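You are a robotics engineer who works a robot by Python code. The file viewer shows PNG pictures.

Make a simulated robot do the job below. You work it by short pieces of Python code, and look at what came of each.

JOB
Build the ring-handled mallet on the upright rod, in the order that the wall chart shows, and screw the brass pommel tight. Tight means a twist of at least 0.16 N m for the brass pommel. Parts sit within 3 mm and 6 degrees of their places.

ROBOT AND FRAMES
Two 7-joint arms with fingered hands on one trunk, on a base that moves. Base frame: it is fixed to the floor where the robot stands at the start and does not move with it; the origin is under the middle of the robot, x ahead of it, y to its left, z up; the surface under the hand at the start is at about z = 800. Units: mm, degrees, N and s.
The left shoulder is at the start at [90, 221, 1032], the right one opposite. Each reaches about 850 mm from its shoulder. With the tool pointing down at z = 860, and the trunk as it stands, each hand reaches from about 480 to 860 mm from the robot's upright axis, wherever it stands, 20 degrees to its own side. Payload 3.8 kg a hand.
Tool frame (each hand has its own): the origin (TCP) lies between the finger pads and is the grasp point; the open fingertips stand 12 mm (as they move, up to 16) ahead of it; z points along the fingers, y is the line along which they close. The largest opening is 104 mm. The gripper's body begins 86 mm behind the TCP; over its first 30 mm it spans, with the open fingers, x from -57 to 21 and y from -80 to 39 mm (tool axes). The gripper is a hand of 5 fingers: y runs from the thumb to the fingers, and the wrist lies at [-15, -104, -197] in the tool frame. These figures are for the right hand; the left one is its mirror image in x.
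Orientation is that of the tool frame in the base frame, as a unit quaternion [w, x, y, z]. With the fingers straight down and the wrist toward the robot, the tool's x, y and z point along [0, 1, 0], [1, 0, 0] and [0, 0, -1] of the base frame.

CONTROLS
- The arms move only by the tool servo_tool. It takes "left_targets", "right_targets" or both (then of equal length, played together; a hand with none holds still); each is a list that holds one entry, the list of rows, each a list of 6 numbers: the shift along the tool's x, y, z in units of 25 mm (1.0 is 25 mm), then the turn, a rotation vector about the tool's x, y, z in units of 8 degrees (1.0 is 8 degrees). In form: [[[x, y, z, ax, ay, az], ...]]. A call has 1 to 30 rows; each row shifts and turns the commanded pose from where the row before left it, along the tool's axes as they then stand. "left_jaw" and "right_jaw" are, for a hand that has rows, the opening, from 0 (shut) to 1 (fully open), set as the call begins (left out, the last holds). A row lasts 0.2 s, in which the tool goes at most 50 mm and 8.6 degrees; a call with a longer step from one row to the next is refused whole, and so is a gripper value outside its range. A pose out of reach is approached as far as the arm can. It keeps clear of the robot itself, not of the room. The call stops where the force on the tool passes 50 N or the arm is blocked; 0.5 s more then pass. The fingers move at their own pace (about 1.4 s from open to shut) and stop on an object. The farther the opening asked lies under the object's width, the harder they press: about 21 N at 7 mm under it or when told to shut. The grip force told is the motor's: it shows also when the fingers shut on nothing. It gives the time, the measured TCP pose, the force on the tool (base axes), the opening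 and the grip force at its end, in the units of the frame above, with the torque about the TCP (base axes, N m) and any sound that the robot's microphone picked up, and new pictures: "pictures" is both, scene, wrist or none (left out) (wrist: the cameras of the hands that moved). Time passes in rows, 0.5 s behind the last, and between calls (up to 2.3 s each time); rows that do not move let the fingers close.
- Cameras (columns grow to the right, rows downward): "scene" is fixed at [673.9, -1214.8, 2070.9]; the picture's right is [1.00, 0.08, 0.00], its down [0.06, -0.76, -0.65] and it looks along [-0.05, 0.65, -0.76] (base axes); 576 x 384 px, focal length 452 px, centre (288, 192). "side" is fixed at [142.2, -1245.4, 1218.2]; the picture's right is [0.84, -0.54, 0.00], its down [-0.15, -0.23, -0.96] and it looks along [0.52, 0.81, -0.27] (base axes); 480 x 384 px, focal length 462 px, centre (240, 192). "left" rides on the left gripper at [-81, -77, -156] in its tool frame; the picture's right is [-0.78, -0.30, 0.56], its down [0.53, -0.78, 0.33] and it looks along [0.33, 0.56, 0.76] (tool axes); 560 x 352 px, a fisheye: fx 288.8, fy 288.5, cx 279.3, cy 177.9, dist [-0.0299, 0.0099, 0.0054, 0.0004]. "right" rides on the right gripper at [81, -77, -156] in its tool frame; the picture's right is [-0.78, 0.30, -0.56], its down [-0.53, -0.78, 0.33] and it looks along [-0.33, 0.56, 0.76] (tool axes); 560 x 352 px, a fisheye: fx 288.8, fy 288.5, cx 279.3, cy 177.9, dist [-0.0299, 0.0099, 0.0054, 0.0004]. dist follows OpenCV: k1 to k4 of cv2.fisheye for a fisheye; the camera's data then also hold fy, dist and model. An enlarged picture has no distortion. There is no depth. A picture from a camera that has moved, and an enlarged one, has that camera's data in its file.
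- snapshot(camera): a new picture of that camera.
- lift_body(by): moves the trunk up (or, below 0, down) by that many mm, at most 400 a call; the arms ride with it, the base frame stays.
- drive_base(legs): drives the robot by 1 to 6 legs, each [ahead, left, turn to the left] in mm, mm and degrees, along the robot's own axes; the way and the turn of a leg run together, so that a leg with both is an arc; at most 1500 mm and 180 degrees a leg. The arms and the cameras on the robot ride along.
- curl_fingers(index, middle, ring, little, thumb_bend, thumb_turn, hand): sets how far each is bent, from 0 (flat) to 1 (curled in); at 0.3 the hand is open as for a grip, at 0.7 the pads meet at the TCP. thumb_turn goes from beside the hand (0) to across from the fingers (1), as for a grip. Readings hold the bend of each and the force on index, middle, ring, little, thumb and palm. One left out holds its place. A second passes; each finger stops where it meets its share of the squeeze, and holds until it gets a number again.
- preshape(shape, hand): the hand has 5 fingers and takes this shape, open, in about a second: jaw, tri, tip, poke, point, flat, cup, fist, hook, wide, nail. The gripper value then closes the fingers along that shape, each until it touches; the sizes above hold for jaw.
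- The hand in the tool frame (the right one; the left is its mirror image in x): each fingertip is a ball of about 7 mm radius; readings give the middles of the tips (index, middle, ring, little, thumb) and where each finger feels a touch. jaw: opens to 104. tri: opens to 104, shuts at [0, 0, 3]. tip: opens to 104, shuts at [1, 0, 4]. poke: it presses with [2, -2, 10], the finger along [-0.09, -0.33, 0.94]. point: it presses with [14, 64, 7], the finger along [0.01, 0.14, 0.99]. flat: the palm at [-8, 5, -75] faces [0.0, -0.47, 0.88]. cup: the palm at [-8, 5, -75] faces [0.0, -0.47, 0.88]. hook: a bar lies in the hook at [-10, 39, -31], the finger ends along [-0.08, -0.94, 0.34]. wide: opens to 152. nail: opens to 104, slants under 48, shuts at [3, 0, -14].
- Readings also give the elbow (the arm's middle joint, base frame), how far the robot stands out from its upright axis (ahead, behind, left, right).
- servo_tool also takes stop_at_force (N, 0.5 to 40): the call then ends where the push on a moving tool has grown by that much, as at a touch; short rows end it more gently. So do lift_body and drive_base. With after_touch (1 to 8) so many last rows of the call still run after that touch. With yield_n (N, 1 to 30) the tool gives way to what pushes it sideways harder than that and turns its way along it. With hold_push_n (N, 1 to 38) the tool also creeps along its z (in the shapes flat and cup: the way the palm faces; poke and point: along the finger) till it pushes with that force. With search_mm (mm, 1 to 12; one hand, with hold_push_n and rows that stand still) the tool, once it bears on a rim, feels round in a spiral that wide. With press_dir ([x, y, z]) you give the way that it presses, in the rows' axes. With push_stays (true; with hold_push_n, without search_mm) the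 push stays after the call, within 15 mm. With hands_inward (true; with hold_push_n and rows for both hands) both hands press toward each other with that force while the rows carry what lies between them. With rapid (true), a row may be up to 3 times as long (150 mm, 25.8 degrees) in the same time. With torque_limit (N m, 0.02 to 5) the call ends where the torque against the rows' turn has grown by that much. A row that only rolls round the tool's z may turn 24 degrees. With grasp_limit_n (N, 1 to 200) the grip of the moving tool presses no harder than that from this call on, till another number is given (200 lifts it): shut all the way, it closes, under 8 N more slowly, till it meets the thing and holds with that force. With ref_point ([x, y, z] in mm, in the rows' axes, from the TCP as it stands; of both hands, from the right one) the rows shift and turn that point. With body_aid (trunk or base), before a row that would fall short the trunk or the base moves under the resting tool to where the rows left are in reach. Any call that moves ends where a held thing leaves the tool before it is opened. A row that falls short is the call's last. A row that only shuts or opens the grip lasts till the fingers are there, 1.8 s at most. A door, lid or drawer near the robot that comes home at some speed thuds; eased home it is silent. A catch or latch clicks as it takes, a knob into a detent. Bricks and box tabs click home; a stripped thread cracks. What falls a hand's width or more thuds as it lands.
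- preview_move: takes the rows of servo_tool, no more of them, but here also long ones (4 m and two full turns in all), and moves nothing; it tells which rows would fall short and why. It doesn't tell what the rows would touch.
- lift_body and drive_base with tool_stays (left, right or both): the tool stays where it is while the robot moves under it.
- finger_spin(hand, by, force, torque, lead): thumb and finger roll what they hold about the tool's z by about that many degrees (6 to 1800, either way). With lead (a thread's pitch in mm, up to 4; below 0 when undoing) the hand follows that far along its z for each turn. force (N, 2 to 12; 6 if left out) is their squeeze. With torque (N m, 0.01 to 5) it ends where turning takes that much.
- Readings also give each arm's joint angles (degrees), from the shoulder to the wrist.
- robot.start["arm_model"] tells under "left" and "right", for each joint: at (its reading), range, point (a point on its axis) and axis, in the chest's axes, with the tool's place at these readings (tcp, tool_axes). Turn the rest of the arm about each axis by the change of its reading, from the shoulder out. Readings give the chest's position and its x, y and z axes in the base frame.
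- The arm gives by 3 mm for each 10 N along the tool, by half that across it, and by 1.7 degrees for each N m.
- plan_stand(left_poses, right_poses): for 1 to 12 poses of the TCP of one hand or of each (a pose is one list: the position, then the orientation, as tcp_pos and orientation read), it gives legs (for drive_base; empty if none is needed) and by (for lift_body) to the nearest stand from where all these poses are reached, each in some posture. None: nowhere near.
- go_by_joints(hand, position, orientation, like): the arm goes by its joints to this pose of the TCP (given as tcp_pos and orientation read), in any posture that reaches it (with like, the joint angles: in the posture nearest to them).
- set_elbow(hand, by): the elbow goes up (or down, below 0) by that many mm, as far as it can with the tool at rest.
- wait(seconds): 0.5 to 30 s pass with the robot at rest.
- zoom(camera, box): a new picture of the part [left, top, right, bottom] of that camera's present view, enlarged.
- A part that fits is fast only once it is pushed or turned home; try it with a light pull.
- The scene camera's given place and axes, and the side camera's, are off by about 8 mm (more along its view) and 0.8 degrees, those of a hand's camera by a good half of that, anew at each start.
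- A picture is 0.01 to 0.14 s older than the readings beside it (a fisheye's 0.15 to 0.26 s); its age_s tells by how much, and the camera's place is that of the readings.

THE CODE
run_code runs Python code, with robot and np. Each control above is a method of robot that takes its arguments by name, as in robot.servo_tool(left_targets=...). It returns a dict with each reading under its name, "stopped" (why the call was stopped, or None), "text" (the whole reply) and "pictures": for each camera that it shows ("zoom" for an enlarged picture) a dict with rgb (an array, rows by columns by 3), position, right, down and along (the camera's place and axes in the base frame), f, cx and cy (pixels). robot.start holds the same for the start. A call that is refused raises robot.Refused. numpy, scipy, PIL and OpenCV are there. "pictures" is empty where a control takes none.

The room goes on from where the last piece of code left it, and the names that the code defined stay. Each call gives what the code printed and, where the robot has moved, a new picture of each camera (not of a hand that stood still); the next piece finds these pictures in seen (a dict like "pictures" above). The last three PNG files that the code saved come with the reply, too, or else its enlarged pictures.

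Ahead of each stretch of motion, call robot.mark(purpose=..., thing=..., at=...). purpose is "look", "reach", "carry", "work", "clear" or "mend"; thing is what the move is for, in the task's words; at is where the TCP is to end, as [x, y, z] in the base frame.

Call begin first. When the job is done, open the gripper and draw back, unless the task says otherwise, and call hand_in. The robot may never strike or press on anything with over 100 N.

Request:
begin()

```text
The code runs in /workdir/runs/start0.
time: 0.0
left_tcp_pos: [544.1, 153.7, 1123.0]
left_orientation: [0.0, 0.707, 0.707, 0.0]
left_contact_force: [-0.3, 0.1, -0.2]
left_wrist_torque: [-0.01, 0.0, 0.02]
left_gripper_width: 103.9
left_gripper_force: 0.2
left_shape: jaw
left_bend: [0.3, 0.3, 0.3, 0.3, 0.3, 0.97]
left_finger forces: [0.0, 0.0, 0.1, 0.1, 0.0, 0.0]
left_fingertips: [[-6.1, 57.8, 3.0], [11.0, 58.7, 4.2], [27.9, 60.1, -0.4], [43.2, 57.1, -19.5], [-0.3, -58.7, 2.0]]
left_joint angles: [113.6, 35.3, -47.1, 96.9, 66.7, -115.2, 47.1]
left_elbow: [336.9, 371.2, 1082.2]
right_tcp_pos: [511.8, -295.4, 1193.5]
right_orientation: [0.0, 0.707, 0.707, 0.0]
right_contact_force: [0.5, 0.3, 0.2]
right_wrist_torque: [0.0, 0.02, 0.0]
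right_gripper_width: 103.4
right_gripper_force: 0.1
right_shape: jaw
right_bend: [0.3, 0.3, 0.3, 0.3, 0.3, 0.97]
right_finger forces: [0.0, 0.1, 0.1, 0.1, 0.0, 0.0]
right_fingertips: [[6.0, 57.9, 3.1], [-10.6, 59.2, 4.4], [-28.3, 59.0, 0.1], [-43.2, 56.3, -19.4], [0.2, -59.4, 2.0]]
right_joint angles: [127.2, 52.0, -51.3, 88.4, -101.7, 115.2, -149.6]
right_elbow: [267.0, -435.8, 1119.9]
trunk travel left (down, up): [-125.0, 331.0]
robot x, y, heading: [3.0, 1.0, -0.1]
stands out: [620.0, 316.0, 452.0, 514.0]
chest position: [51.3, 0.4, 1043.5]
chest axes: [[0.9592, 0.0, -0.2826], [0.0, 1.0, 0.0], [0.2826, 0.0, 0.9592]]
at 0 s; pictures: scene, right, left, side
```

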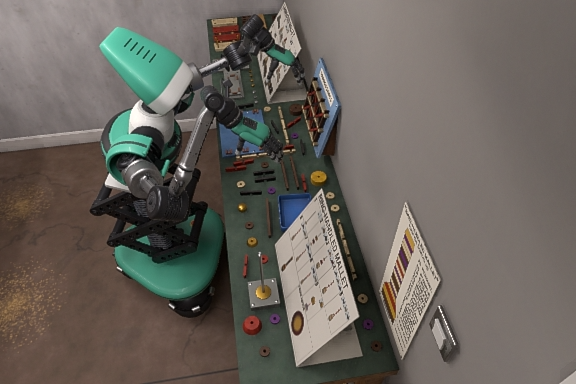

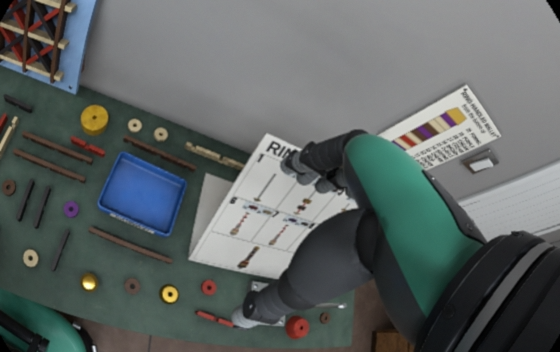

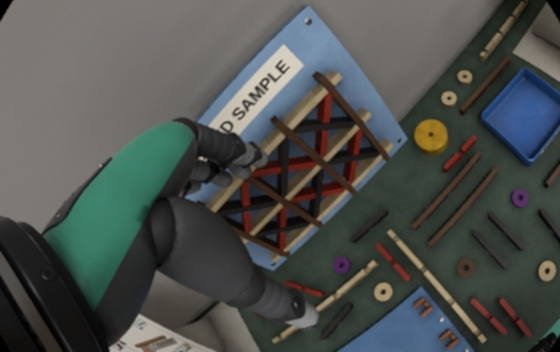

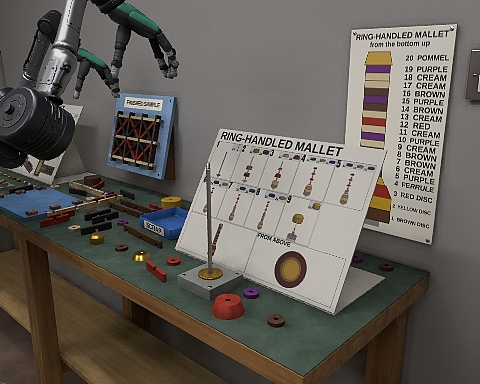

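```python
from PIL import Image
import os
print(robot.start.keys())
print(robot.start['arm_model'])
def zs(cam, box, name):
    r = robot.zoom(camera=cam, box=box)
    p = r['pictures']['zoom']
    Image.fromarray(p['rgb']).save(name)
    print(name, p['rgb'].shape, {k:v for k,v in p.items() if k!='rgb'})
    return p
z1=zs('side',[335,15,470,135],'a1.png')
z2=zs('side',[335,125,470,250],'a2.png')
z3=zs('side',[170,120,400,320],'a3.png')
```

```text
dict_keys(['stopped', 'text', 'time', 'left_tcp_pos', 'left_orientation', 'left_contact_force', 'left_wrist_torque', 'left_gripper_width', 'left_gripper_force', 'left_shape', 'left_bend', 'left_finger forces', 'left_fingertips', 'left_joint angles', 'left_elbow', 'right_tcp_pos', 'right_orientation', 'right_contact_force', 'right_wrist_torque', 'right_gripper_width', 'right_gripper_force', 'right_shape', 'right_bend', 'right_finger forces', 'right_fingertips', 'right_joint angles', 'right_elbow', 'trunk travel left (down, up)', 'robot x, y, heading', 'stands out', 'chest position', 'chest axes', 'pictures', 'arm_model'])
{'left': {'at': [113.57, 35.27, -47.15, 96.86, 66.71, -115.17, 47.12], 'range': [[-66.0, 170.0], [-23.0, 147.0], [-147.0, 147.0], [2.0, 144.0], [-164.0, 164.0], [-115.0, 115.0], [-172.0, 172.0]], 'point': [[39.6, 152.1, 0.2], [39.6, 221.1, 0.2], [105.1, 271.7, 28.8], [261.5, 372.1, 119.0], [286.6, 317.3, 209.9], [292.3, 169.4, 376.8], [336.4, 169.4, 344.0]], 'axis': [[0.0, -1.0, 0.0], [-0.4002, 0.0, 0.9164], [-0.7482, -0.5775, -0.3267], [0.6533, -0.5553, -0.5146], [-0.0256, 0.6632, -0.748], [-0.4367, -0.6805, -0.5884], [-0.803, 0.0, 0.596]], 'slides': [False, False, False, False, False, False, False], 'tcp': [448.2, 154.4, 217.1], 'tool_axes': [[-0.0001, 1.0, -0.0001], [0.9592, 0.0001, 0.2826], [0.2826, 0.0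, -0.9592]]}, 'right': {'at': [127.25, 51.99, -51.29, 88.39, -101.69, 115.16, -149.6], 'range': [[-66.0, 170.0], [-23.0, 147.0], [-147.0, 147.0], [2.0, 144.0], [-164.0, 164.0], [-115.0, 115.0], [-172.0, 172.0]], 'point': [[39.6, -152.0, 0.2], [39.6, -221.1, 0.2], [82.5, -290.1, 32.8], [186.0, -436.9, 134.8], [213.4, -412.5, 237.5], [241.1, -310.4, 433.8], [285.3, -310.4, 401.0]], 'axis': [[0.0, -1.0, 0.0], [0.6055, 0.0, -0.7958], [0.4901, -0.7879, 0.3729], [-0.8646, -0.3851, 0.3226], [0.1243, 0.4582, 0.8801], [-0.3015, 0.8625, -0.4065], [0.8028, -0.0004, -0.5963]], 'slides': [False, False, False, False, False, False, False], 'tcp': [397.0, -295.4, 274.0], 'tool_axes': [[0.0003, 1.0, -0.0003], [0.9593, -0.0002, 0.2823], [0.2823, -0.0003, -0.9593]]}}
a1.png (384, 480, 3) {'position': array([  142.2, -1245.4,  1218.2]), 'right': array([ 0.8387, -0.5446,  0.    ]), 'down': array([-0.1472, -0.2268, -0.9628]), 'along': array([ 0.5243,  0.8075, -0.2704]), 'f': 1480.0, 'cx': -280.0, 'cy': 566.4, 'age_s': 0.063}
a2.png (384, 480, 3) {'position': array([  142.2, -1245.4,  1218.2]), 'right': array([ 0.8387, -0.5446,  0.    ]), 'down': array([-0.1472, -0.2268, -0.9628]), 'along': array([ 0.5243,  0.8075, -0.2704]), 'f': 1420.8, 'cx': -257.3, 'cy': 205.8, 'age_s': 0.063}
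a3.png (384, 480, 3) {'position': array([  142.2, -1245.4,  1218.2]), 'right': array([ 0.8387, -0.5446,  0.    ]), 'down': array([-0.1472, -0.2268, -0.9628]), 'along': array([ 0.5243,  0.8075, -0.2704]), 'f': 888.0, 'cx': 153.6, 'cy': 138.2, 'age_s': 0.063}
at 0 s; pictures: a1.png, a2.png, a3.png
```

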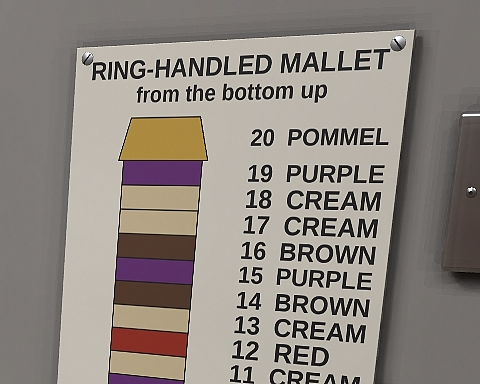

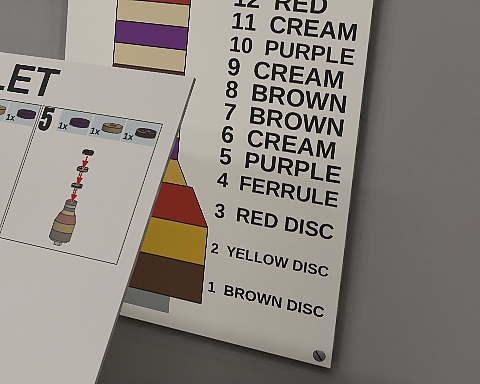

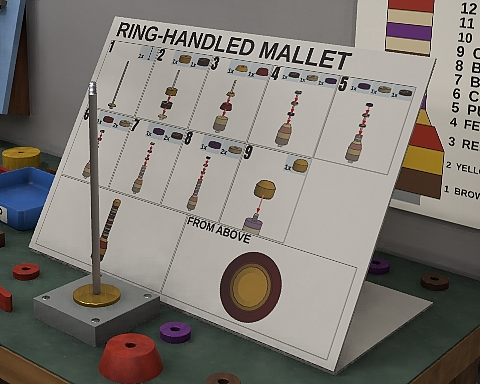

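```python
z1=zs('side',[205,135,295,210],'a1.png')
z2=zs('side',[280,145,380,225],'a2.png')
z3=zs('side',[190,175,330,260],'a3.png')
```

```text
a1.png (384, 480, 3) {'position': array([  142.2, -1245.4,  1218.2]), 'right': array([ 0.8387, -0.5446,  0.    ]), 'down': array([-0.1472, -0.2268, -0.9628]), 'along': array([ 0.5243,  0.8075, -0.2704]), 'f': 2368.0, 'cx': 188.8, 'cy': 291.8, 'age_s': 0.063}
a2.png (384, 480, 3) {'position': array([  142.2, -1245.4,  1218.2]), 'right': array([ 0.8387, -0.5446,  0.    ]), 'down': array([-0.1472, -0.2268, -0.9628]), 'along': array([ 0.5243,  0.8075, -0.2704]), 'f': 2220.0, 'cx': -192.0, 'cy': 225.6, 'age_s': 0.063}
a3.png (384, 480, 3) {'position': array([  142.2, -1245.4,  1218.2]), 'right': array([ 0.8387, -0.5446,  0.    ]), 'down': array([-0.1472, -0.2268, -0.9628]), 'along': array([ 0.5243,  0.8075, -0.2704]), 'f': 1585.7, 'cx': 171.4, 'cy': 104.6, 'age_s': 0.063}
at 0 s; pictures: a1.png, a2.png, a3.png
```

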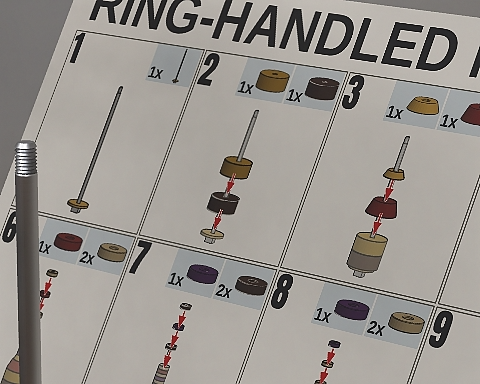

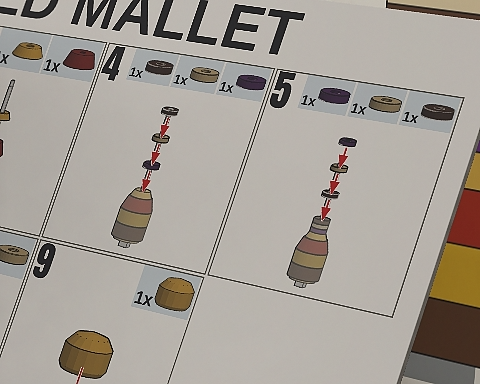

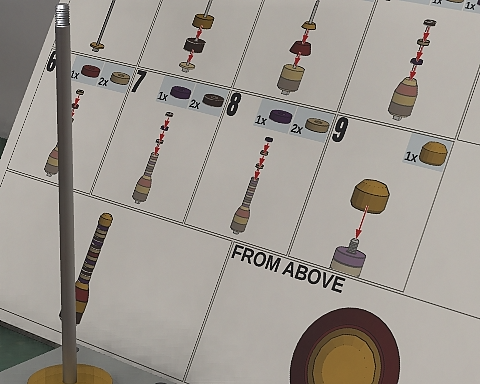

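```python
s1=zs('scene',[215,240,405,384],'b1.png')
s2=zs('scene',[210,150,380,270],'b2.png')
s3=zs('scene',[200,60,350,170],'b3.png')
```

```text
b1.png (384, 576, 3) {'position': array([  673.9, -1214.8,  2070.9]), 'right': array([0.9968, 0.0796, 0.    ]), 'down': array([ 0.0605, -0.7581, -0.6494]), 'along': array([-0.0517,  0.6473, -0.7605]), 'f': 1204.8, 'cx': 229.3, 'cy': -128.0, 'age_s': 0.078}
b2.png (384, 576, 3) {'position': array([  673.9, -1214.8,  2070.9]), 'right': array([0.9968, 0.0796, 0.    ]), 'down': array([ 0.0605, -0.7581, -0.6494]), 'along': array([-0.0517,  0.6473, -0.7605]), 'f': 1445.8, 'cx': 265.6, 'cy': 134.4, 'age_s': 0.078}
b3.png (384, 576, 3) {'position': array([  673.9, -1214.8,  2070.9]), 'right': array([0.9968, 0.0796, 0.    ]), 'down': array([ 0.0605, -0.7581, -0.6494]), 'along': array([-0.0517,  0.6473, -0.7605]), 'f': 1577.2, 'cx': 333.4, 'cy': 460.8, 'age_s': 0.078}
at 0 s; pictures: b1.png, b2.png, b3.png
```

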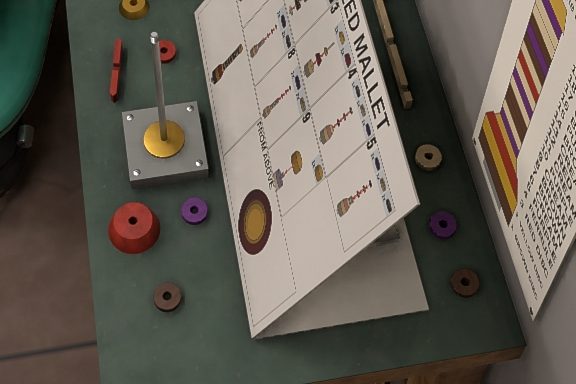

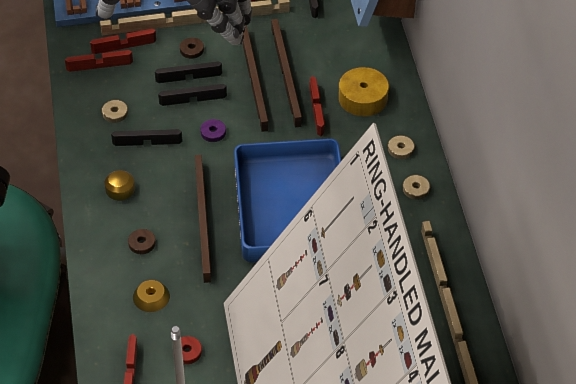

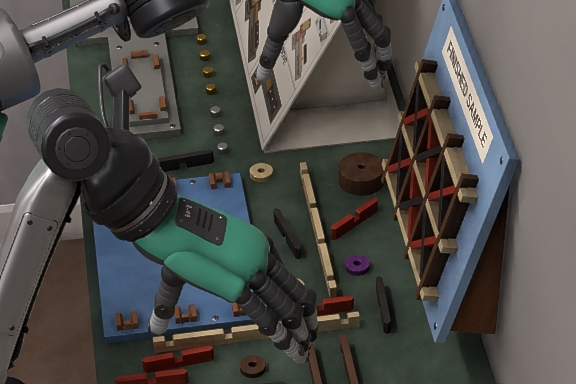

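```python
s4=zs('scene',[195,5,315,85],'b1.png')
s5=zs('side',[0,150,130,250],'b2.png')
s6=zs('side',[60,190,200,300],'b3.png')
```

```text
b1.png (384, 576, 3) {'position': array([  673.9, -1214.8,  2070.9]), 'right': array([0.9968, 0.0796, 0.    ]), 'down': array([ 0.0605, -0.7581, -0.6494]), 'along': array([-0.0517,  0.6473, -0.7605]), 'f': 2168.7, 'cx': 446.4, 'cy': 897.6, 'age_s': 0.078}
b2.png (384, 480, 3) {'position': array([  142.2, -1245.4,  1218.2]), 'right': array([ 0.8387, -0.5446,  0.    ]), 'down': array([-0.1472, -0.2268, -0.9628]), 'along': array([ 0.5243,  0.8075, -0.2704]), 'f': 1707.7, 'cx': 886.2, 'cy': 162.5, 'age_s': 0.063}
b3.png (384, 480, 3) {'position': array([  142.2, -1245.4,  1218.2]), 'right': array([ 0.8387, -0.5446,  0.    ]), 'down': array([-0.1472, -0.2268, -0.9628]), 'along': array([ 0.5243,  0.8075, -0.2704]), 'f': 1585.7, 'cx': 617.1, 'cy': 10.3, 'age_s': 0.063}
at 0 s; pictures: b1.png, b2.png, b3.png
```

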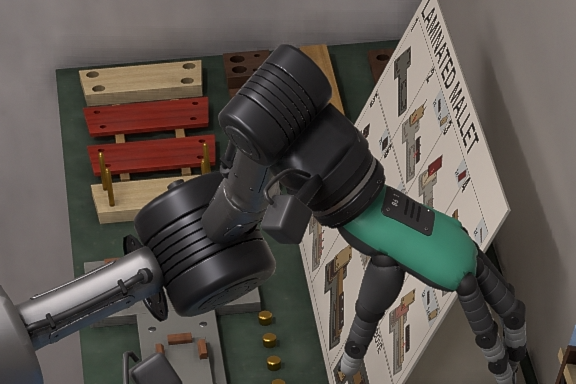

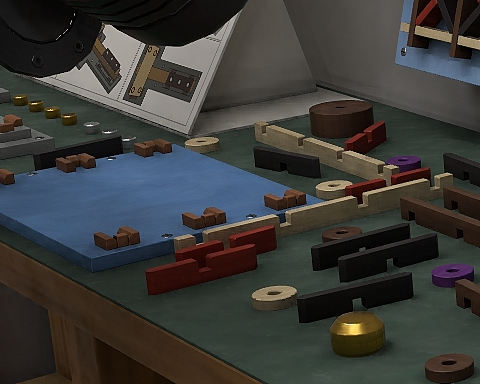

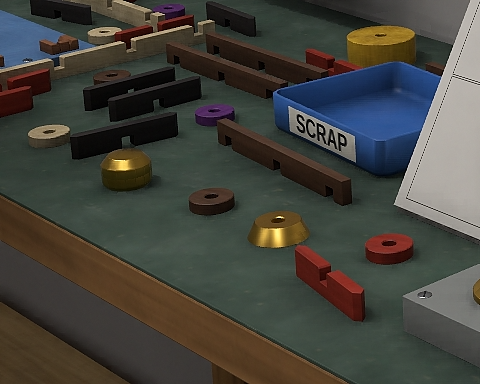

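```python
s7=zs('left',[260,180,480,352],'c1.png')
s8=zs('left',[380,0,560,200],'c2.png')
s9=zs('right',[0,80,260,320],'c3.png')
```

```text
c1.png (560, 560, 3) {'position': array([ 466.5,   72.3, 1280.7]), 'right': array([-0.2962, -0.7759, -0.5569]), 'down': array([-0.777 ,  0.5348, -0.3319]), 'along': array([ 0.5554,  0.3345, -0.7614]), 'f': 509.9, 'cx': 39.3, 'cy': 51.9, 'age_s': 0.198}
c2.png (560, 560, 3) {'position': array([ 466.5,   72.3, 1280.7]), 'right': array([-0.2962, -0.7759, -0.5569]), 'down': array([-0.777 ,  0.5348, -0.3319]), 'along': array([ 0.5554,  0.3345, -0.7614]), 'f': 247.3, 'cx': 29.4, 'cy': 530.2, 'age_s': 0.198}
c3.png (560, 560, 3) {'position': array([ 433.4, -216. , 1349. ]), 'right': array([ 0.2965, -0.7772,  0.555 ]), 'down': array([-0.7772, -0.5341, -0.3327]), 'along': array([ 0.555 , -0.3327, -0.7624]), 'f': 334.6, 'cx': 582.2, 'cy': 225.6, 'age_s': 0.235}
at 0 s; pictures: c1.png, c2.png, c3.png
```

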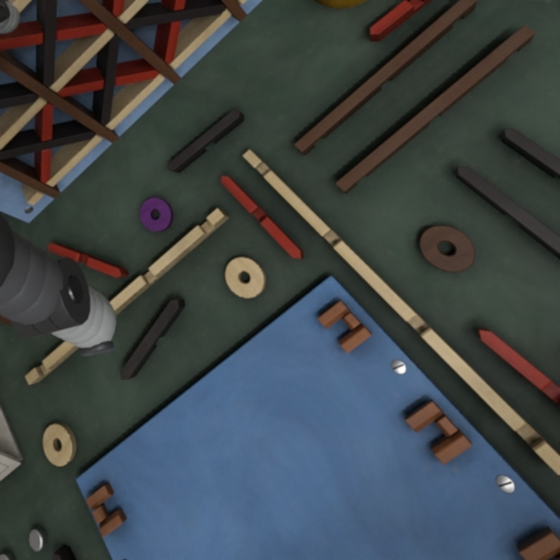

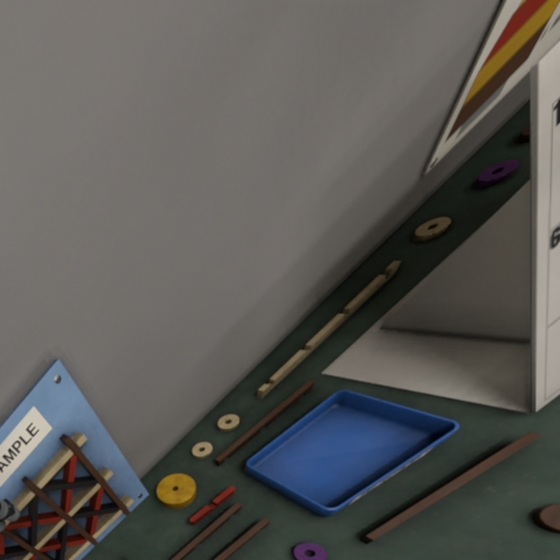

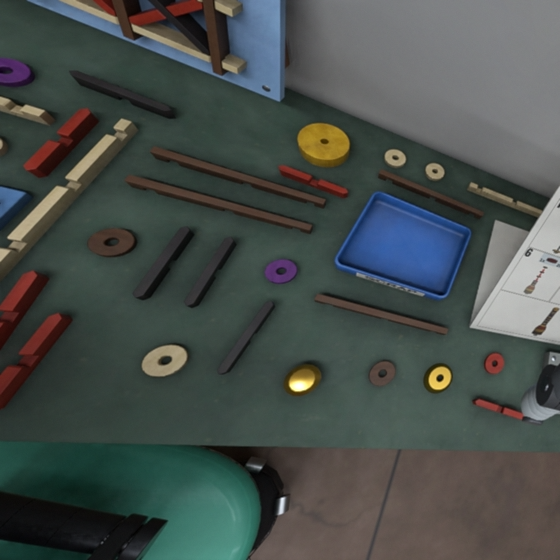

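```python
import cv2, json, pickle
from scipy.spatial.transform import Rotation as Rot
from scipy.optimize import least_squares
np.set_printoptions(precision=1, suppress=True, linewidth=160)
def ray(p,u,v):
    if p.get('dist') is not None and p.get('model','')!='' and 'fish' in str(p.get('model')):
        K=np.array([[p['f'],0,p['cx']],[0,p.get('fy',p['f']),p['cy']],[0,0,1.]])
        xy=cv2.fisheye.undistortPoints(np.array([[[u,v]]],float),K,np.array(p['dist'],float))[0,0]
        x,y=xy
    else:
        x=(u-p['cx'])/p['f']; y=(v-p['cy'])/p['f']
    d=np.array(p['along'])+x*np.array(p['right'])+y*np.array(p['down'])
    return np.array(p['position'],float), d/np.linalg.norm(d)
def onz(p,u,v,z):
    o,d=ray(p,u,v); return o+d*(z-o[2])/d[2]
def proj(p,X):
    X=np.asarray(X,float)-np.array(p['position'])
    x=X@np.array(p['right']);y=X@np.array(p['down']);z=X@np.array(p['along'])
    if p.get('dist') is not None and 'fish' in str(p.get('model')):
        r=np.hypot(x,y); th=np.arctan2(r,z); k=p['dist']
        td=th*(1+k[0]*th**2+k[1]*th**4+k[2]*th**6+k[3]*th**8)
        return np.stack([p['cx']+p['f']*td*x/r, p['cy']+p.get('fy',p['f'])*td*y/r],-1)
    return np.stack([p['cx']+p['f']*x/z, p['cy']+p['f']*y/z],-1)
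P0=robot.start['pictures']
for k in P0: print(k,{a:b for a,b in P0[k].items() if a!='rgb'})
rough={}
for n,(p,u,v,z) in dict(
 rodbase=(s1,164,139,830), rodtop=(s1,154,38,1020), reddisc=(s1,133,219,825), P1=(s1,195,209,808), B1=(s1,168,295,808),
 R1=(s1,166,49,808), C1=(s1,428,155,808), P2=(s1,443,222,808), B2=(s1,465,281,808),
 ferrule=(s2,151,291,812), B3=(s2,142,240,808), pommel=(s2,120,181,820), C2=(s2,114,109,808), P3=(s2,213,129,808), B4=(s2,191,46,808),
 yellow=(s2,363,86,822), C3=(s2,401,145,808), C4=(s2,416,185,808), C5=(s3,261,171,808), browndisc=(s3,361,167,822), P4=(s3,357,263,808)).items():
    rough[n]=onz(p,u,v,z); print(n,rough[n])
rough['C6']=onz(s7,245,277,808); print(rough['C6'], onz(s7,58,445,808), onz(s7,155,214,808), onz(s7,447,247,808))
```

```text
scene {'position': array([  673.9, -1214.8,  2070.9]), 'right': array([1. , 0.1, 0. ]), 'down': array([ 0.1, -0.8, -0.6]), 'along': array([-0.1,  0.6, -0.8]), 'f': 451.8, 'cx': 288.0, 'cy': 192.0, 'age_s': 0.078}
right {'position': array([ 433.4, -216. , 1349. ]), 'right': array([ 0.3, -0.8,  0.6]), 'down': array([-0.8, -0.5, -0.3]), 'along': array([ 0.6, -0.3, -0.8]), 'f': 288.8, 'cx': 279.3, 'cy': 177.9, 'fy': 288.5, 'dist': array([-0.,  0.,  0.,  0.]), 'model': 'fisheye', 'age_s': 0.235}
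left {'position': array([ 466.5,   72.3, 1280.7]), 'right': array([-0.3, -0.8, -0.6]), 'down': array([-0.8,  0.5, -0.3]), 'along': array([ 0.6,  0.3, -0.8]), 'f': 288.8, 'cx': 279.3, 'cy': 177.9, 'fy': 288.5, 'dist': array([-0.,  0.,  0.,  0.]), 'model': 'fisheye', 'age_s': 0.198}
side {'position': array([  142.2, -1245.4,  1218.2]), 'right': array([ 0.8, -0.5,  0. ]), 'down': array([-0.1, -0.2, -1. ]), 'along': array([ 0.5,  0.8, -0.3]), 'f': 462.5, 'cx': 240.0, 'cy': 192.0, 'age_s': 0.063}
rodbase [ 547.2 -563.1  830. ]
rodtop [ 543.3 -549.8 1020. ]
reddisc [ 524.1 -659.1  825. ]
P1 [ 589.2 -634.4  808. ]
B1 [ 570.2 -733.   808. ]
R1 [ 533.5 -430.2  808. ]
C1 [ 849.4 -547.6  808. ]
P2 [ 863.7 -627.8  808. ]
B2 [ 884.8 -692.7  808. ]
ferrule [ 485.8 -368.   812. ]
B3 [ 466.8 -300.2  808. ]
pommel [ 433.6 -230.6  820. ]
C2 [ 408.7 -115.1  808. ]
P3 [ 527.  -136.6  808. ]
B4 [486.7  -6.7 808. ]
yellow [696.6 -68.5 822. ]
C3 [ 743.4 -143.4  808. ]
C4 [ 761.1 -200.5  808. ]
C5 [460.  327.3 808. ]
browndisc [585.  327.8 822. ]
P4 [591.4 168.1 808. ]
[505.3 179.8 808. ] [441.7 399.5 808. ] [581.3 228.6 808. ] [474.   43.5 808. ]
at 0 s; pictures: none, as the robot has not moved
```

```python
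def tri(obs):
    A=np.zeros((3,3));b=np.zeros(3)
    for p,u,v in obs:
        o,d=ray(p,u,v); M=np.eye(3)-np.outer(d,d); A+=M;b+=M@o
    X=np.linalg.solve(A,b)
    return X,[round(float(np.linalg.norm(np.cross(X-ray(p,u,v)[0],ray(p,u,v)[1]))),1) for p,u,v in obs]
print(tri([(s3,261,171),(s7,58,445),(s5,202,142)]))
print(tri([(s3,357,263),(s7,155,214),(s5,404,160)]))
print(tri([(s2,191,46),(s7,447,247),(s9,111,240),(s6,111,75)]))
print(tri([(s2,142,240),(s9,382,372),(s6,211,196)]))
print(tri([(s2,213,129),(s9,281,270),(s6,214,110)]))
print(tri([(s2,114,109),(s9,164,360),(s6,49,131)]))
print(tri([(s1,166,49),(s9,494,363),(s6,389,243)]))
```

```text
(array([446.7, 389.1, 793.6]), [28.9, 17.6, 13.0])
(array([585.3, 221.4, 792. ]), [24.5, 11.9, 15.6])
(array([475.3,  38.4, 794.2]), [24.0, 4.4, 9.3, 14.4])
(array([ 455.7, -269.7,  797.2]), [19.8, 10.2, 13.8])
(array([ 516.6, -101.3,  797.9]), [21.6, 11.4, 13.3])
(array([396. , -80.6, 799.4]), [21.9, 12.6, 11.9])
(array([ 523.2, -406. ,  798.1]), [17.4, 9.2, 13.5])
at 0 s; pictures: none, as the robot has not moved
```

```python
# rough correction from triangulation, then zoom on each part in each camera
pixS={}
for n,(p,u,v) in dict(
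 rodbase=(s1,164,139), rodtop=(s1,154,38), reddisc=(s1,133,224), P1=(s1,195,210), B1=(s1,168,296),
 R1=(s1,166,50), C1=(s1,428,156), P2=(s1,443,223), B2=(s1,465,282),
 ferrule=(s2,151,293), B3=(s2,142,241), pommel=(s2,120,183), C2=(s2,114,110), P3=(s2,213,130), B4=(s2,191,47),
 yellow=(s2,363,90), C3=(s2,401,146), C4=(s2,416,186), C5=(s3,261,172), browndisc=(s3,361,172), P4=(s3,357,264)).items():
    o,d=ray(p,u,v); pixS[n]=proj(P0['scene'],o+d*1500)
ZS={}
def zoomat(cam,uv,w,h):
    W,H={'scene':(576,384),'side':(480,384)}.get(cam,(560,352))
    l=int(np.clip(round(uv[0]-w/2),0,W-w)); t=int(np.clip(round(uv[1]-h/2),0,H-h))
    return robot.zoom(camera=cam,box=[l,t,l+w,t+h])['pictures']['zoom']
for n in pixS: ZS[n]=zoomat('scene',pixS[n],72,48)
def crop(p,uv,s=96,out=192):
    im=p['rgb']; M=np.array([[out/s,0,out/2-uv[0]*out/s],[0,out/s,out/2-uv[1]*out/s]])
    return cv2.warpAffine(im,M,(out,out),flags=cv2.INTER_CUBIC)
def sheet(tiles,names,nc,fn):
    T=[]
    for t,n in zip(tiles,names):
        t=np.ascontiguousarray(t).copy(); cv2.putText(t,n,(3,13),cv2.FONT_HERSHEY_SIMPLEX,0.45,(255,255,255),1); T.append(t)
    while len(T)%nc: T.append(np.zeros_like(T[0]))
    Image.fromarray(np.vstack([np.hstack(T[i:i+nc]) for i in range(0,len(T),nc)])).save(fn)
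tiles=[]
for n in pixS:
    o,d=ray(P0['scene'],*pixS[n]); tiles.append(crop(ZS[n],proj(ZS[n],o+d*1500),s=110 if n[0] in 'PBCR' else 200,out=200))
sheet(tiles,list(pixS),6,'a1.png')
print(ZS['P1']['f'])
```

```text
3614.5
at 0 s; pictures: a1.png
```

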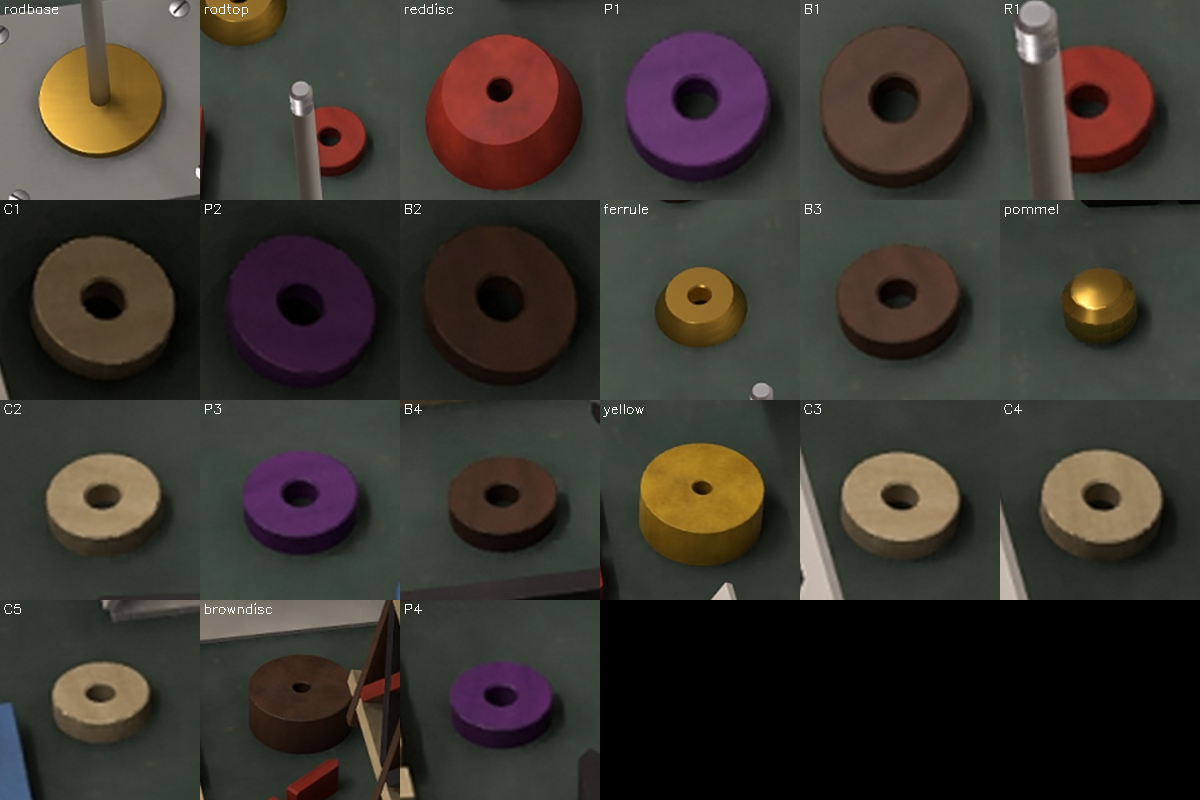

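```python
# initial guess: shift the rough positions by the triangulated trend
G={}
for n,X in rough.items():
    if n=='C6': G[n]=np.array([506,178,800.]); continue
    dy=np.interp(X[1],[-730,-430,-115,0,330],[15,24,35,45,62])
    G[n]=X+np.array([-11,dy,-10])
G['rodtop']=np.array([535,-543,1010.])
ZC={'scene':ZS}
for cam in ['side','right','left']:
    ZC[cam]={}; tiles=[];names=[]
    W,H={'side':(480,384)}.get(cam,(560,352))
    for n,X in G.items():
        uv=proj(P0[cam],X)
        if not(5<uv[0]<W-5 and 5<uv[1]<H-5): continue
        w,h=(80,64) if cam=='side' else (60,60)
        p=zoomat(cam,uv,w,h); ZC[cam][n]=p
        depth=(X-p['position'])@p['along']
        tiles.append(crop(p,proj(p,X),s=120*p['f']/depth,out=200)); names.append(n)
    sheet(tiles,names,6,cam+'.png')
```

```text
at 0 s; pictures: side.png, right.png, left.png
```

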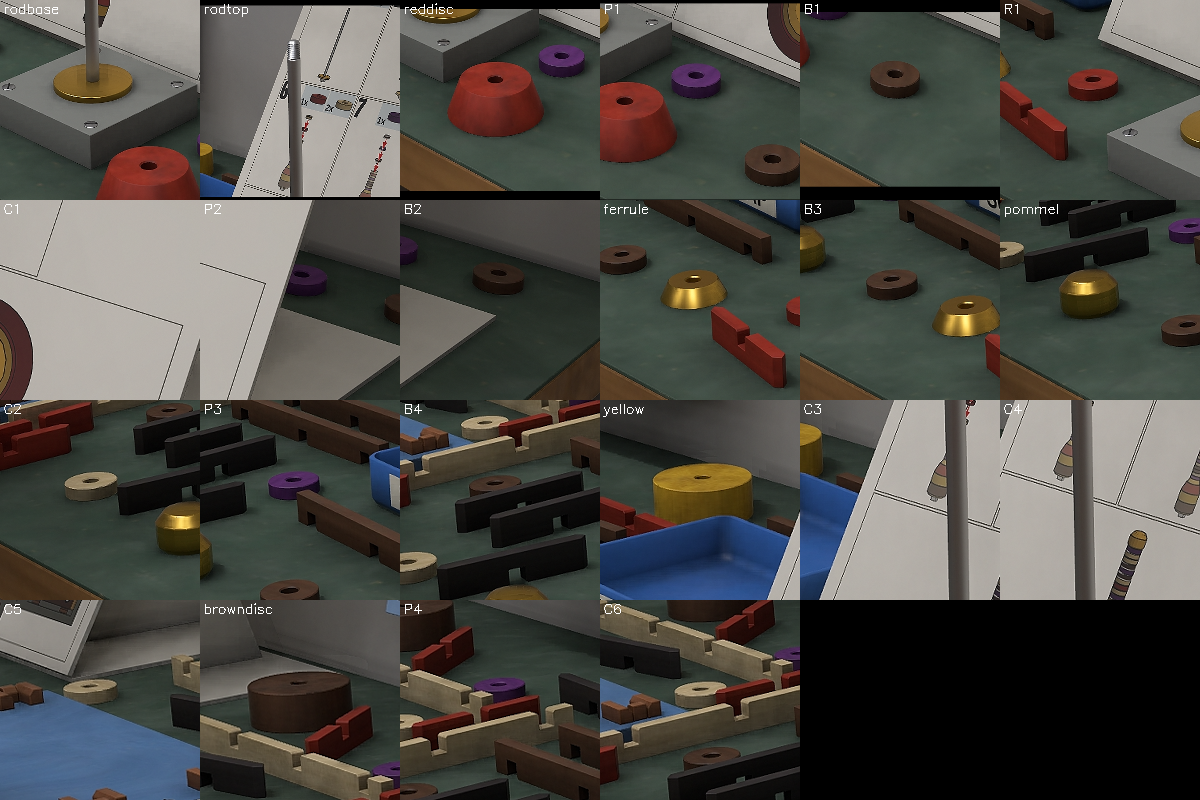

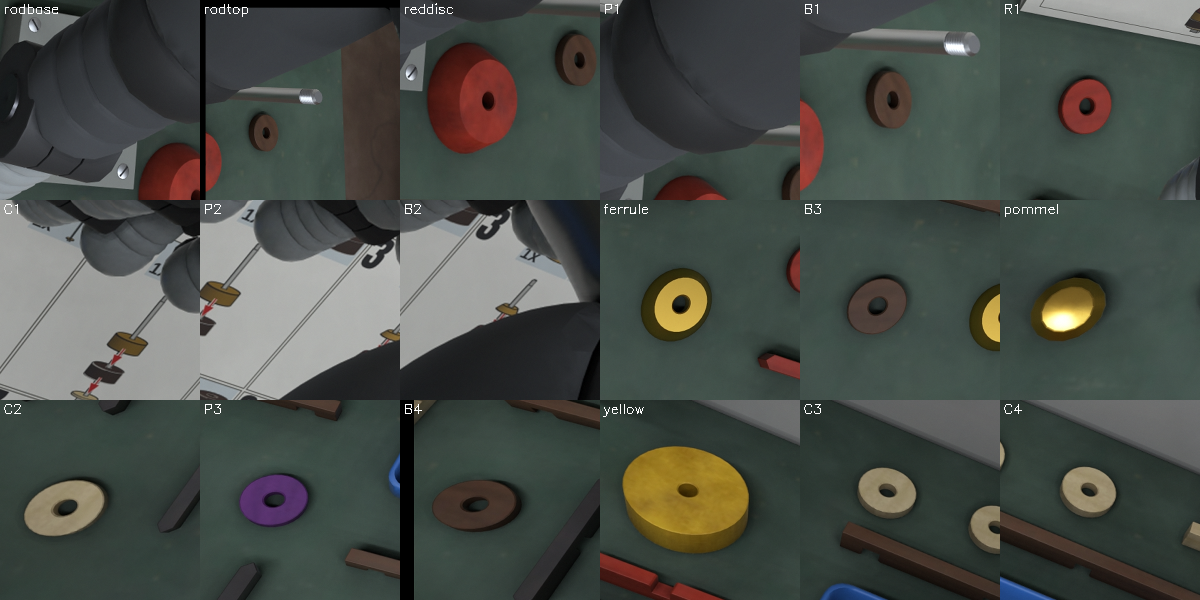

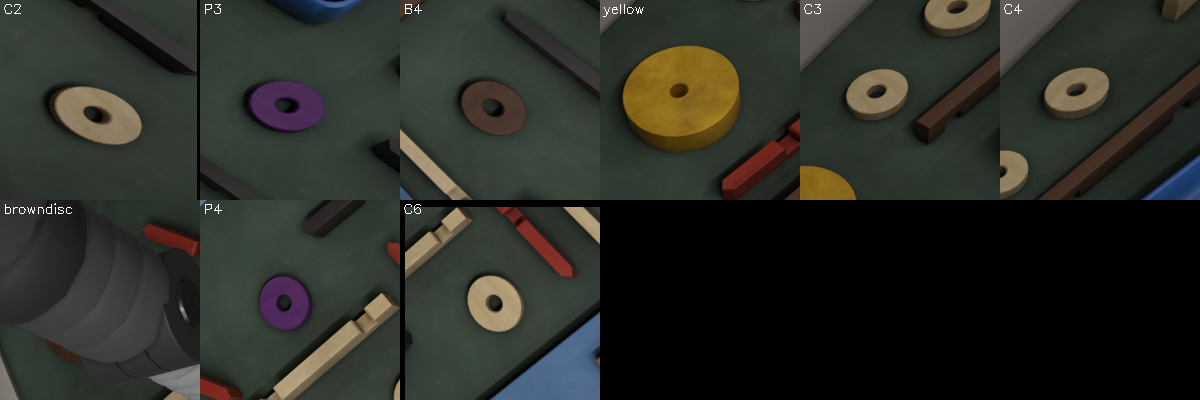

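```python
T={'side':dict(rodbase=(93,81),rodtop=(93.5,42),reddisc=(95.5,79.5),P1=(96,75),B1=(95,73),R1=(93,79),P2=(102,74),B2=(98,73),ferrule=(93,79),B3=(92,79),C2=(91,81),P3=(94,80),B4=(95,83),yellow=(103,76),C5=(91,86),browndisc=(99,83),P4=(99,85),C6=(100,89)),
'right':dict(rodtop=(116,97),reddisc=(88.5,100.5),B1=(93,100),R1=(86.5,106),ferrule=(81,104),B3=(77,105),C2=(65,108),P3=(74,99),B4=(75,105),yellow=(88,90),C3=(87.5,90.5),C4=(88.5,89)),
'left':dict(C2=(96,114),P3=(87,105),B4=(93,107),yellow=(79,90),C3=(77,91),C4=(76,89),P4=(84,102),C6=(94,102)),
'scene':dict(rodbase=(100,100),rodtop=(101,90),reddisc=(99.5,89.5),P1=(96,97),B1=(95,97),R1=(87,100),C1=(103,99),P2=(100,103),B2=(100,98),ferrule=(99.5,94.5),B3=(97.5,93),C2=(102,95),P3=(100,93),B4=(102,95),yellow=(102,87.5),C3=(100,95.5),C4=(101.5,95.5),C5=(100,93),browndisc=(101,87.5),P4=(100.5,95.5))}
OBS=[]  # cam, pic, name, u, v, sigma_mm
for cam in T:
    for n,(a,b) in T[cam].items():
        p=ZC[cam][n]
        if cam=='scene':
            o,d=ray(P0['scene'],*pixS[n]); c=proj(p,o+d*1500); s=110 if n[0] in 'PBCR' else 200
        else:
            c=proj(p,G[n]); s=120*p['f']/((G[n]-p['position'])@p['along'])
        OBS.append((cam,p,n,c[0]+(a-100)*s/200,c[1]+(b-100)*s/200,0.6))
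OBS+= [('left',s7,'C5',58,445,1.0),('left',s8,'C1',433,228,2.0),('left',s8,'P2',497,172,2.5)]
def Rq(q): return Rot.from_quat([q[1],q[2],q[3],q[0]]).as_matrix()
def qR(R):
    q=Rot.from_matrix(R).as_quat(); return [float(q[3]),float(q[0]),float(q[1]),float(q[2])]
def corr(p,dl):
    R=np.stack([p['right'],p['down'],p['along']],1)
    R2=R@Rot.from_rotvec(np.radians(dl[3:])).as_matrix()
    q=dict(p); q['position']=np.array(p['position'])+R@dl[:3]; q['right'],q['down'],q['along']=R2.T
    return q
CAMS=['scene','side','right','left']
KNOWN={}
def bundle(OBS,verbose=True):
    names=sorted({o[2] for o in OBS if o[2] not in KNOWN})
    x0=np.concatenate([np.zeros(24)]+[G[n] for n in names]+[[800,0,0]])
    rays=[]
    for cam,p,n,u,v,s in OBS:
        o,d=ray(p,u,v); R=np.stack([p['right'],p['down'],p['along']],1); rays.append((o,R,R.T@d))
    def f(x):
        D=x[:24].reshape(4,6); X={n:x[24+3*i:27+3*i] for i,n in enumerate(names)}; X.update(KNOWN)
        RR=[Rot.from_rotvec(np.radians(d[3:])).as_matrix() for d in D]
        r=[]
        for (cam,p,n,u,v,s),(o,R,dc) in zip(OBS,rays):
            k=CAMS.index(cam); d=R@RR[k]@dc; oo=o+R@D[k,:3]
            r+=list(np.cross(X[n]-oo,d)/s)
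        for k in range(4):
            sg=[6,6,10,.6,.6,.6] if k<2 else [3,3,4,.35,.35,.35]
            r+=list(D[k]/sg)
        for n in names:
            if n[0] in 'PBCR' and len(n)==2: r.append((X[n][2]-x[-3])/0.3)
        r+=[x[-1],x[-2]]
        return np.array(r)
    S=least_squares(f,x0,loss='soft_l1',f_scale=2.5); x=S.x
    cov=np.linalg.pinv(S.jac.T@S.jac); sd=np.sqrt(np.diag(cov))
    D={c:x[6*k:6*k+6] for k,c in enumerate(CAMS)}; X={n:x[24+3*i:27+3*i] for i,n in enumerate(names)}
    if verbose:
        for k,c in enumerate(CAMS): print(c,np.round(D[c],2).tolist(),np.round(sd[6*k:6*k+6],2).tolist())
        for i,n in enumerate(names): print(n,X[n],sd[24+3*i:27+3*i])
        r=f(x)[:3*len(OBS)].reshape(-1,3); e=np.linalg.norm(r,axis=1)
        print('rms',np.sqrt((e**2).mean()),[(o[0],o[2],round(a*o[5],1)) for o,a in zip(OBS,e) if a>1.8])
    return D,X
DL,X=bundle(OBS)
st=robot.start
tiles=[];names=[];FT={}
for hand in ['right','left']:
    tips=np.array(st[hand+'_tcp_pos'])+np.array(st[hand+'_fingertips'])@Rq(st[hand+'_orientation']).T
    for cam in ['scene','side',hand]:
        for i in [0,1,2,3,4]:
            uv=proj(corr(P0[cam],DL[cam]),tips[i]); p=zoomat(cam,uv,*{'scene':(72,48),'side':(80,64)}.get(cam,(70,70)))
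            pc=corr(p,DL[cam]); depth=(tips[i]-pc['position'])@pc['along']; s=(50 if cam in('scene','side') else 35)*p['f']/depth; c=proj(pc,tips[i])
            t=crop(p,c,s=s,out=200); cv2.circle(t,(100,100),int(7*p['f']/depth*200/s),(255,0,0),1)
            FT[(hand,cam,i)]=(p,c,s,tips[i]); tiles.append(t); names.append(f'{hand} {cam} {i}')
sheet(tiles,names,5,'a1.png')
```

```text
scene [0.7, -6.37, -3.64, 0.95, -0.36, 0.05] [3.9, 4.03, 7.0, 0.12, 0.14, 0.17]
side [-2.91, 3.21, 2.83, 0.13, -0.08, 0.12] [3.71, 3.28, 5.75, 0.08, 0.17, 0.09]
right [3.39, -2.37, -3.12, 0.14, -0.01, 0.1] [2.49, 2.43, 2.63, 0.17, 0.16, 0.15]
left [3.54, 2.04, 4.26, -0.1, 0.4, 0.0] [2.75, 2.6, 3.01, 0.2, 0.25, 0.16]
B1 [ 558.4 -705.8  809.3] [2.8 3.5 3.7]
B2 [ 876.8 -664.4  809.1] [3.6 3.6 3.7]
B3 [ 451.3 -260.9  809.1] [2.6 2.5 3.7]
B4 [470.7  41.7 809.2] [2.8 2.9 3.7]
C1 [ 841.7 -516.9  809.2] [3.4 3.2 3.7]
C2 [391.9 -70.8 809.2] [2.7 2.7 3.7]
C3 [ 732.9 -101.2  809.3] [3.2 2.7 3.7]
C4 [ 751.6 -159.7  809.3] [3.2 2.7 3.7]
C5 [440.9 391.  809.2] [3.4 4.5 3.7]
C6 [502.2 175.8 809.2] [3.  3.4 3.7]
P1 [ 577.3 -605.2  809.2] [2.7 3.2 3.7]
P2 [ 855.8 -599.6  809.2] [3.5 3.4 3.7]
P3 [512.1 -92.4 809.2] [2.7 2.6 3.7]
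P4 [576.6 222.8 809.2] [3.2 3.6 3.7]
R1 [ 517.8 -397.3  809.2] [2.6 2.6 3.7]
browndisc [569.8 388.6 824.9] [3.5 4.7 3.8]
ferrule [ 471.1 -330.9  812.4] [2.6 2.5 3.7]
reddisc [ 512.  -630.3  823. ] [2.7 3.2 3.6]
rodbase [ 534.6 -529.3  826.6] [2.6 3.  3.7]
rodtop [ 534.7 -528.7 1041.4] [2.5 2.9 2.9]
yellow [685.9 -23.4 825.6] [3.1 2.8 3.7]
rms 0.3606780129956985 []
at 0 s; pictures: a1.png
```

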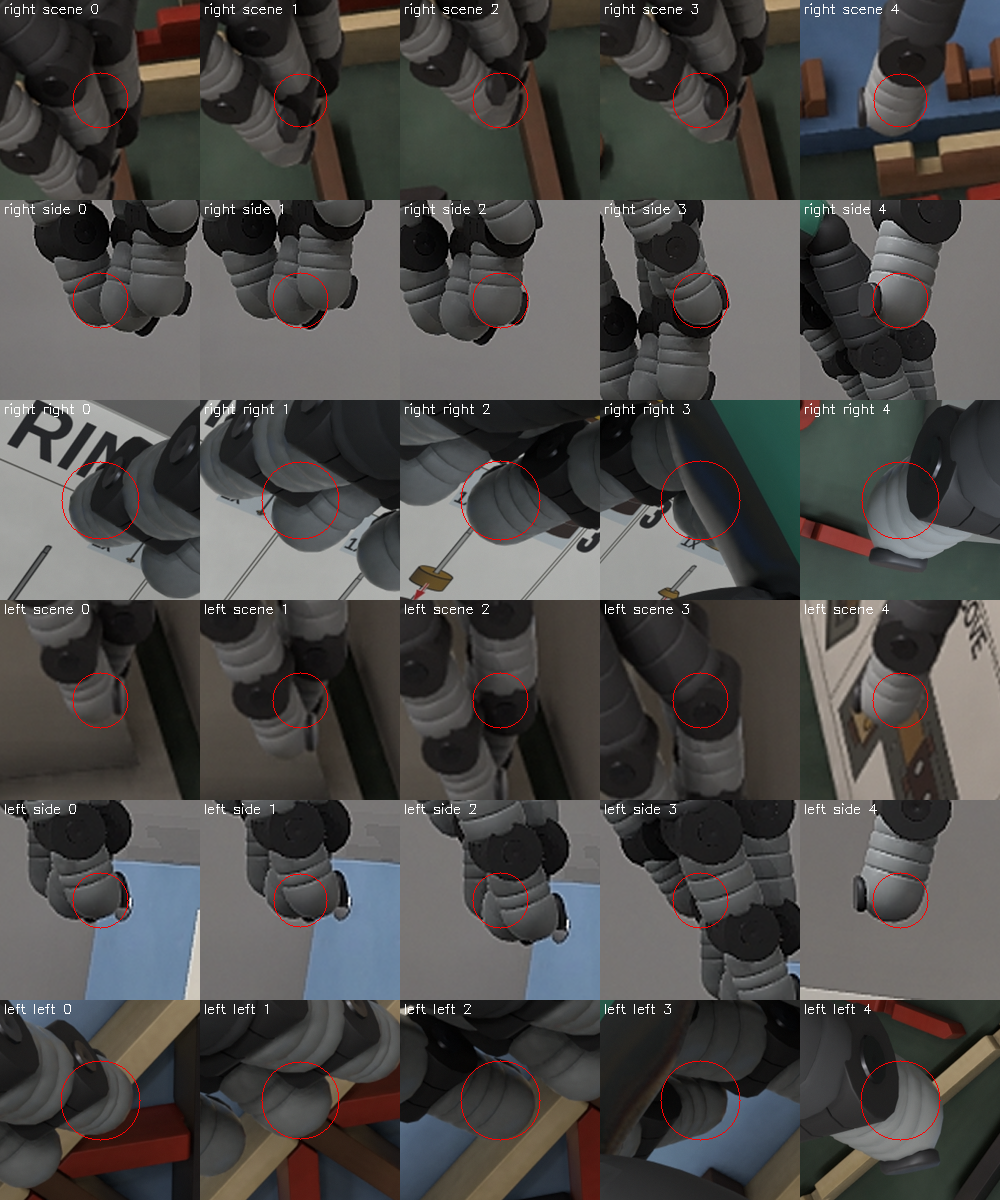

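```python
for key,(a,b) in {('right','side',4):(102,100),('right','side',3):(97,100),('right','side',2):(97,100),('right','side',0):(97,100),('left','side',4):(98,95),('left','side',0):(95,96),
 ('right','scene',4):(96,110),('left','scene',4):(96,96),('left','scene',0):(100,101),
 ('right','right',0):(105,106),('right','right',2):(105,109),('right','right',1):(110,115),('right','right',4):(102,110),
 ('left','left',0):(95,98),('left','left',1):(95,105),('left','left',2):(97,102),('left','left',4):(98,112)}.items():
    p,c,s,tp=FT[key]; nm=f'tip_{key[0]}_{key[2]}'; KNOWN[nm]=tp
    OBS.append((key[1],p,nm,c[0]+(a-100)*s/200,c[1]+(b-100)*s/200,1.3))
DL,X=bundle(OBS)
cs=lambda p:corr(p,DL['scene']); cd=lambda p:corr(p,DL['side'])
print('board BR',tri([(cs(s1),252,337),(cd(P0['side']),335,315)]))
print('board TR',tri([(cs(s1),420,204),(cd(P0['side']),386,151)]))
print('board TL',tri([(cs(s2),374,124),(cd(P0['side']),219,129)]))
print('board BL',tri([(cs(s2),224,302),(cd(P0['side']),175,249)]))
print('foot back R',onz(cs(s1),428,310,801),onz(cd(P0['side']),386,278,801))
print('foot back L',onz(corr(s9,DL['right']),495,221,801))
print('table far R corner',onz(cs(s1),524,346,800),onz(cd(P0['side']),431,272,800))
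print('table near R corner',onz(cd(P0['side']),304,378,800))
print('table near edge',onz(cs(s1),100,384,800),onz(cs(s2),50,5,800),onz(cs(s4),56,70,800))
print('table far edge',onz(cs(s2),510,384,800),onz(cs(s2),415,20,800))
print('sample board', onz(cs(s3),441,342,800), tri([(cs(s3),519,160),(cd(P0['side']),176,97)]), tri([(cs(s3),441,342),(cd(P0['side']),163,178)]))
print('chart',tri([(cs(P0['scene']),402,360),(cd(P0['side']),432,245)]),tri([(cs(P0['scene']),441,282),(cd(P0['side']),458,24)]))
Image.fromarray(cv2.resize(P0['scene']['rgb'],None,fx=2,fy=2,interpolation=cv2.INTER_CUBIC)).save('a1.png')
Image.fromarray(cv2.resize(P0['side']['rgb'],None,fx=2,fy=2,interpolation=cv2.INTER_CUBIC)).save('a2.png')
q=zs('right',[300,150,560,352],'a3.png')
```

```text
scene [2.02, -10.13, -1.26, 0.84, -0.37, 0.01] [2.73, 2.81, 4.09, 0.1, 0.1, 0.11]
side [-3.03, 2.13, 5.67, 0.1, -0.07, 0.1] [1.88, 1.53, 3.49, 0.07, 0.09, 0.08]
right [2.47, -3.8, -1.94, 0.12, 0.0, 0.06] [0.85, 0.87, 0.89, 0.14, 0.12, 0.09]
left [3.95, 1.58, 5.79, -0.11, 0.39, -0.04] [1.05, 0.88, 1.25, 0.14, 0.19, 0.11]
B1 [ 559.6 -704.   809.6] [1.3 1.9 1.3]
B2 [ 877.9 -662.5  809.4] [1.8 1.9 1.3]
B3 [ 452.4 -260.   809.4] [0.8 0.9 1.3]
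B4 [471.8  41.7 809.5] [0.7 1.  1.3]
C1 [ 842.5 -515.2  809.5] [1.6 1.7 1.3]
C2 [393.2 -70.5 809.5] [0.8 0.9 1.3]
C3 [ 733.4 -100.7  809.5] [1.  0.9 1.3]
C4 [ 752.2 -159.   809.5] [1.1 0.9 1.3]
C5 [441.8 389.5 809.5] [1.  1.9 1.3]
C6 [503.2 175.3 809.5] [0.8 1.2 1.3]
P1 [ 578.5 -603.6  809.5] [1.2 1.6 1.3]
P2 [ 856.8 -597.8  809.5] [1.7 1.8 1.3]
P3 [513.1 -92.  809.5] [0.7 0.8 1.3]
P4 [577.3 222.2 809.4] [0.9 1.3 1.3]
R1 [ 518.9 -396.1  809.5] [0.9 1.1 1.3]
browndisc [570.5 387.4 825.1] [1.1 2.3 1.5]
ferrule [ 472.3 -329.8  812.7] [0.9 1.  1.4]
reddisc [ 513.2 -628.7  823.3] [1.2 1.6 1.4]
rodbase [ 535.8 -527.8  826.9] [1.1 1.5 1.5]
rodtop [ 535.8 -526.9 1041.5] [0.9 1.3 0.8]
yellow [686.6 -23.1 825.8] [0.9 0.9 1.3]
rms 0.43392803657139967 []
board BR (array([ 654.3, -740.3,  804.8]), [1.8, 1.8])
board TR (array([ 799.9, -701.8, 1063.6]), [0.8, 0.8])
board TL (array([ 695.1, -297.1, 1064.2]), [1.2, 1.2])
board BL (array([ 551.3, -333.4,  805.8]), [0.5, 0.5])
foot back R [ 838.8 -693.3  801. ] [ 844.2 -690.7  801. ]
foot back L [ 736.2 -289.7  801. ]
table far R corner [ 938.2 -722.9  800. ] [ 945.2 -721.4  800. ]
table near R corner [ 508.9 -833.4  800. ]
table near edge [ 500.8 -797.7  800. ] [281.3 110.1 800. ] [   4.8 1175.9  800. ]
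table far edge [ 852.  -406.4  800. ] [747.  119.2 800. ]
sample board [683.4 104.2 800. ] (array([ 746.1,   39.7, 1116.8]), [1.6, 1.6]) (array([682.7,  20.5, 881.8]), [0.3, 0.3])
chart (array([ 937.4, -720.3,  861.4]), [1.2, 1.2]) (array([ 937.2, -722.4, 1280.1]), [0.5, 0.5])
a3.png (560, 560, 3) {'position': array([ 433.4, -216. , 1349. ]), 'right': array([ 0.3, -0.8,  0.6]), 'down': array([-0.8, -0.5, -0.3]), 'along': array([ 0.6, -0.3, -0.8]), 'f': 243.9, 'cx': 36.7, 'cy': 36.7, 'age_s': 0.235}
at 0 s; pictures: a1.png, a2.png, a3.png
```

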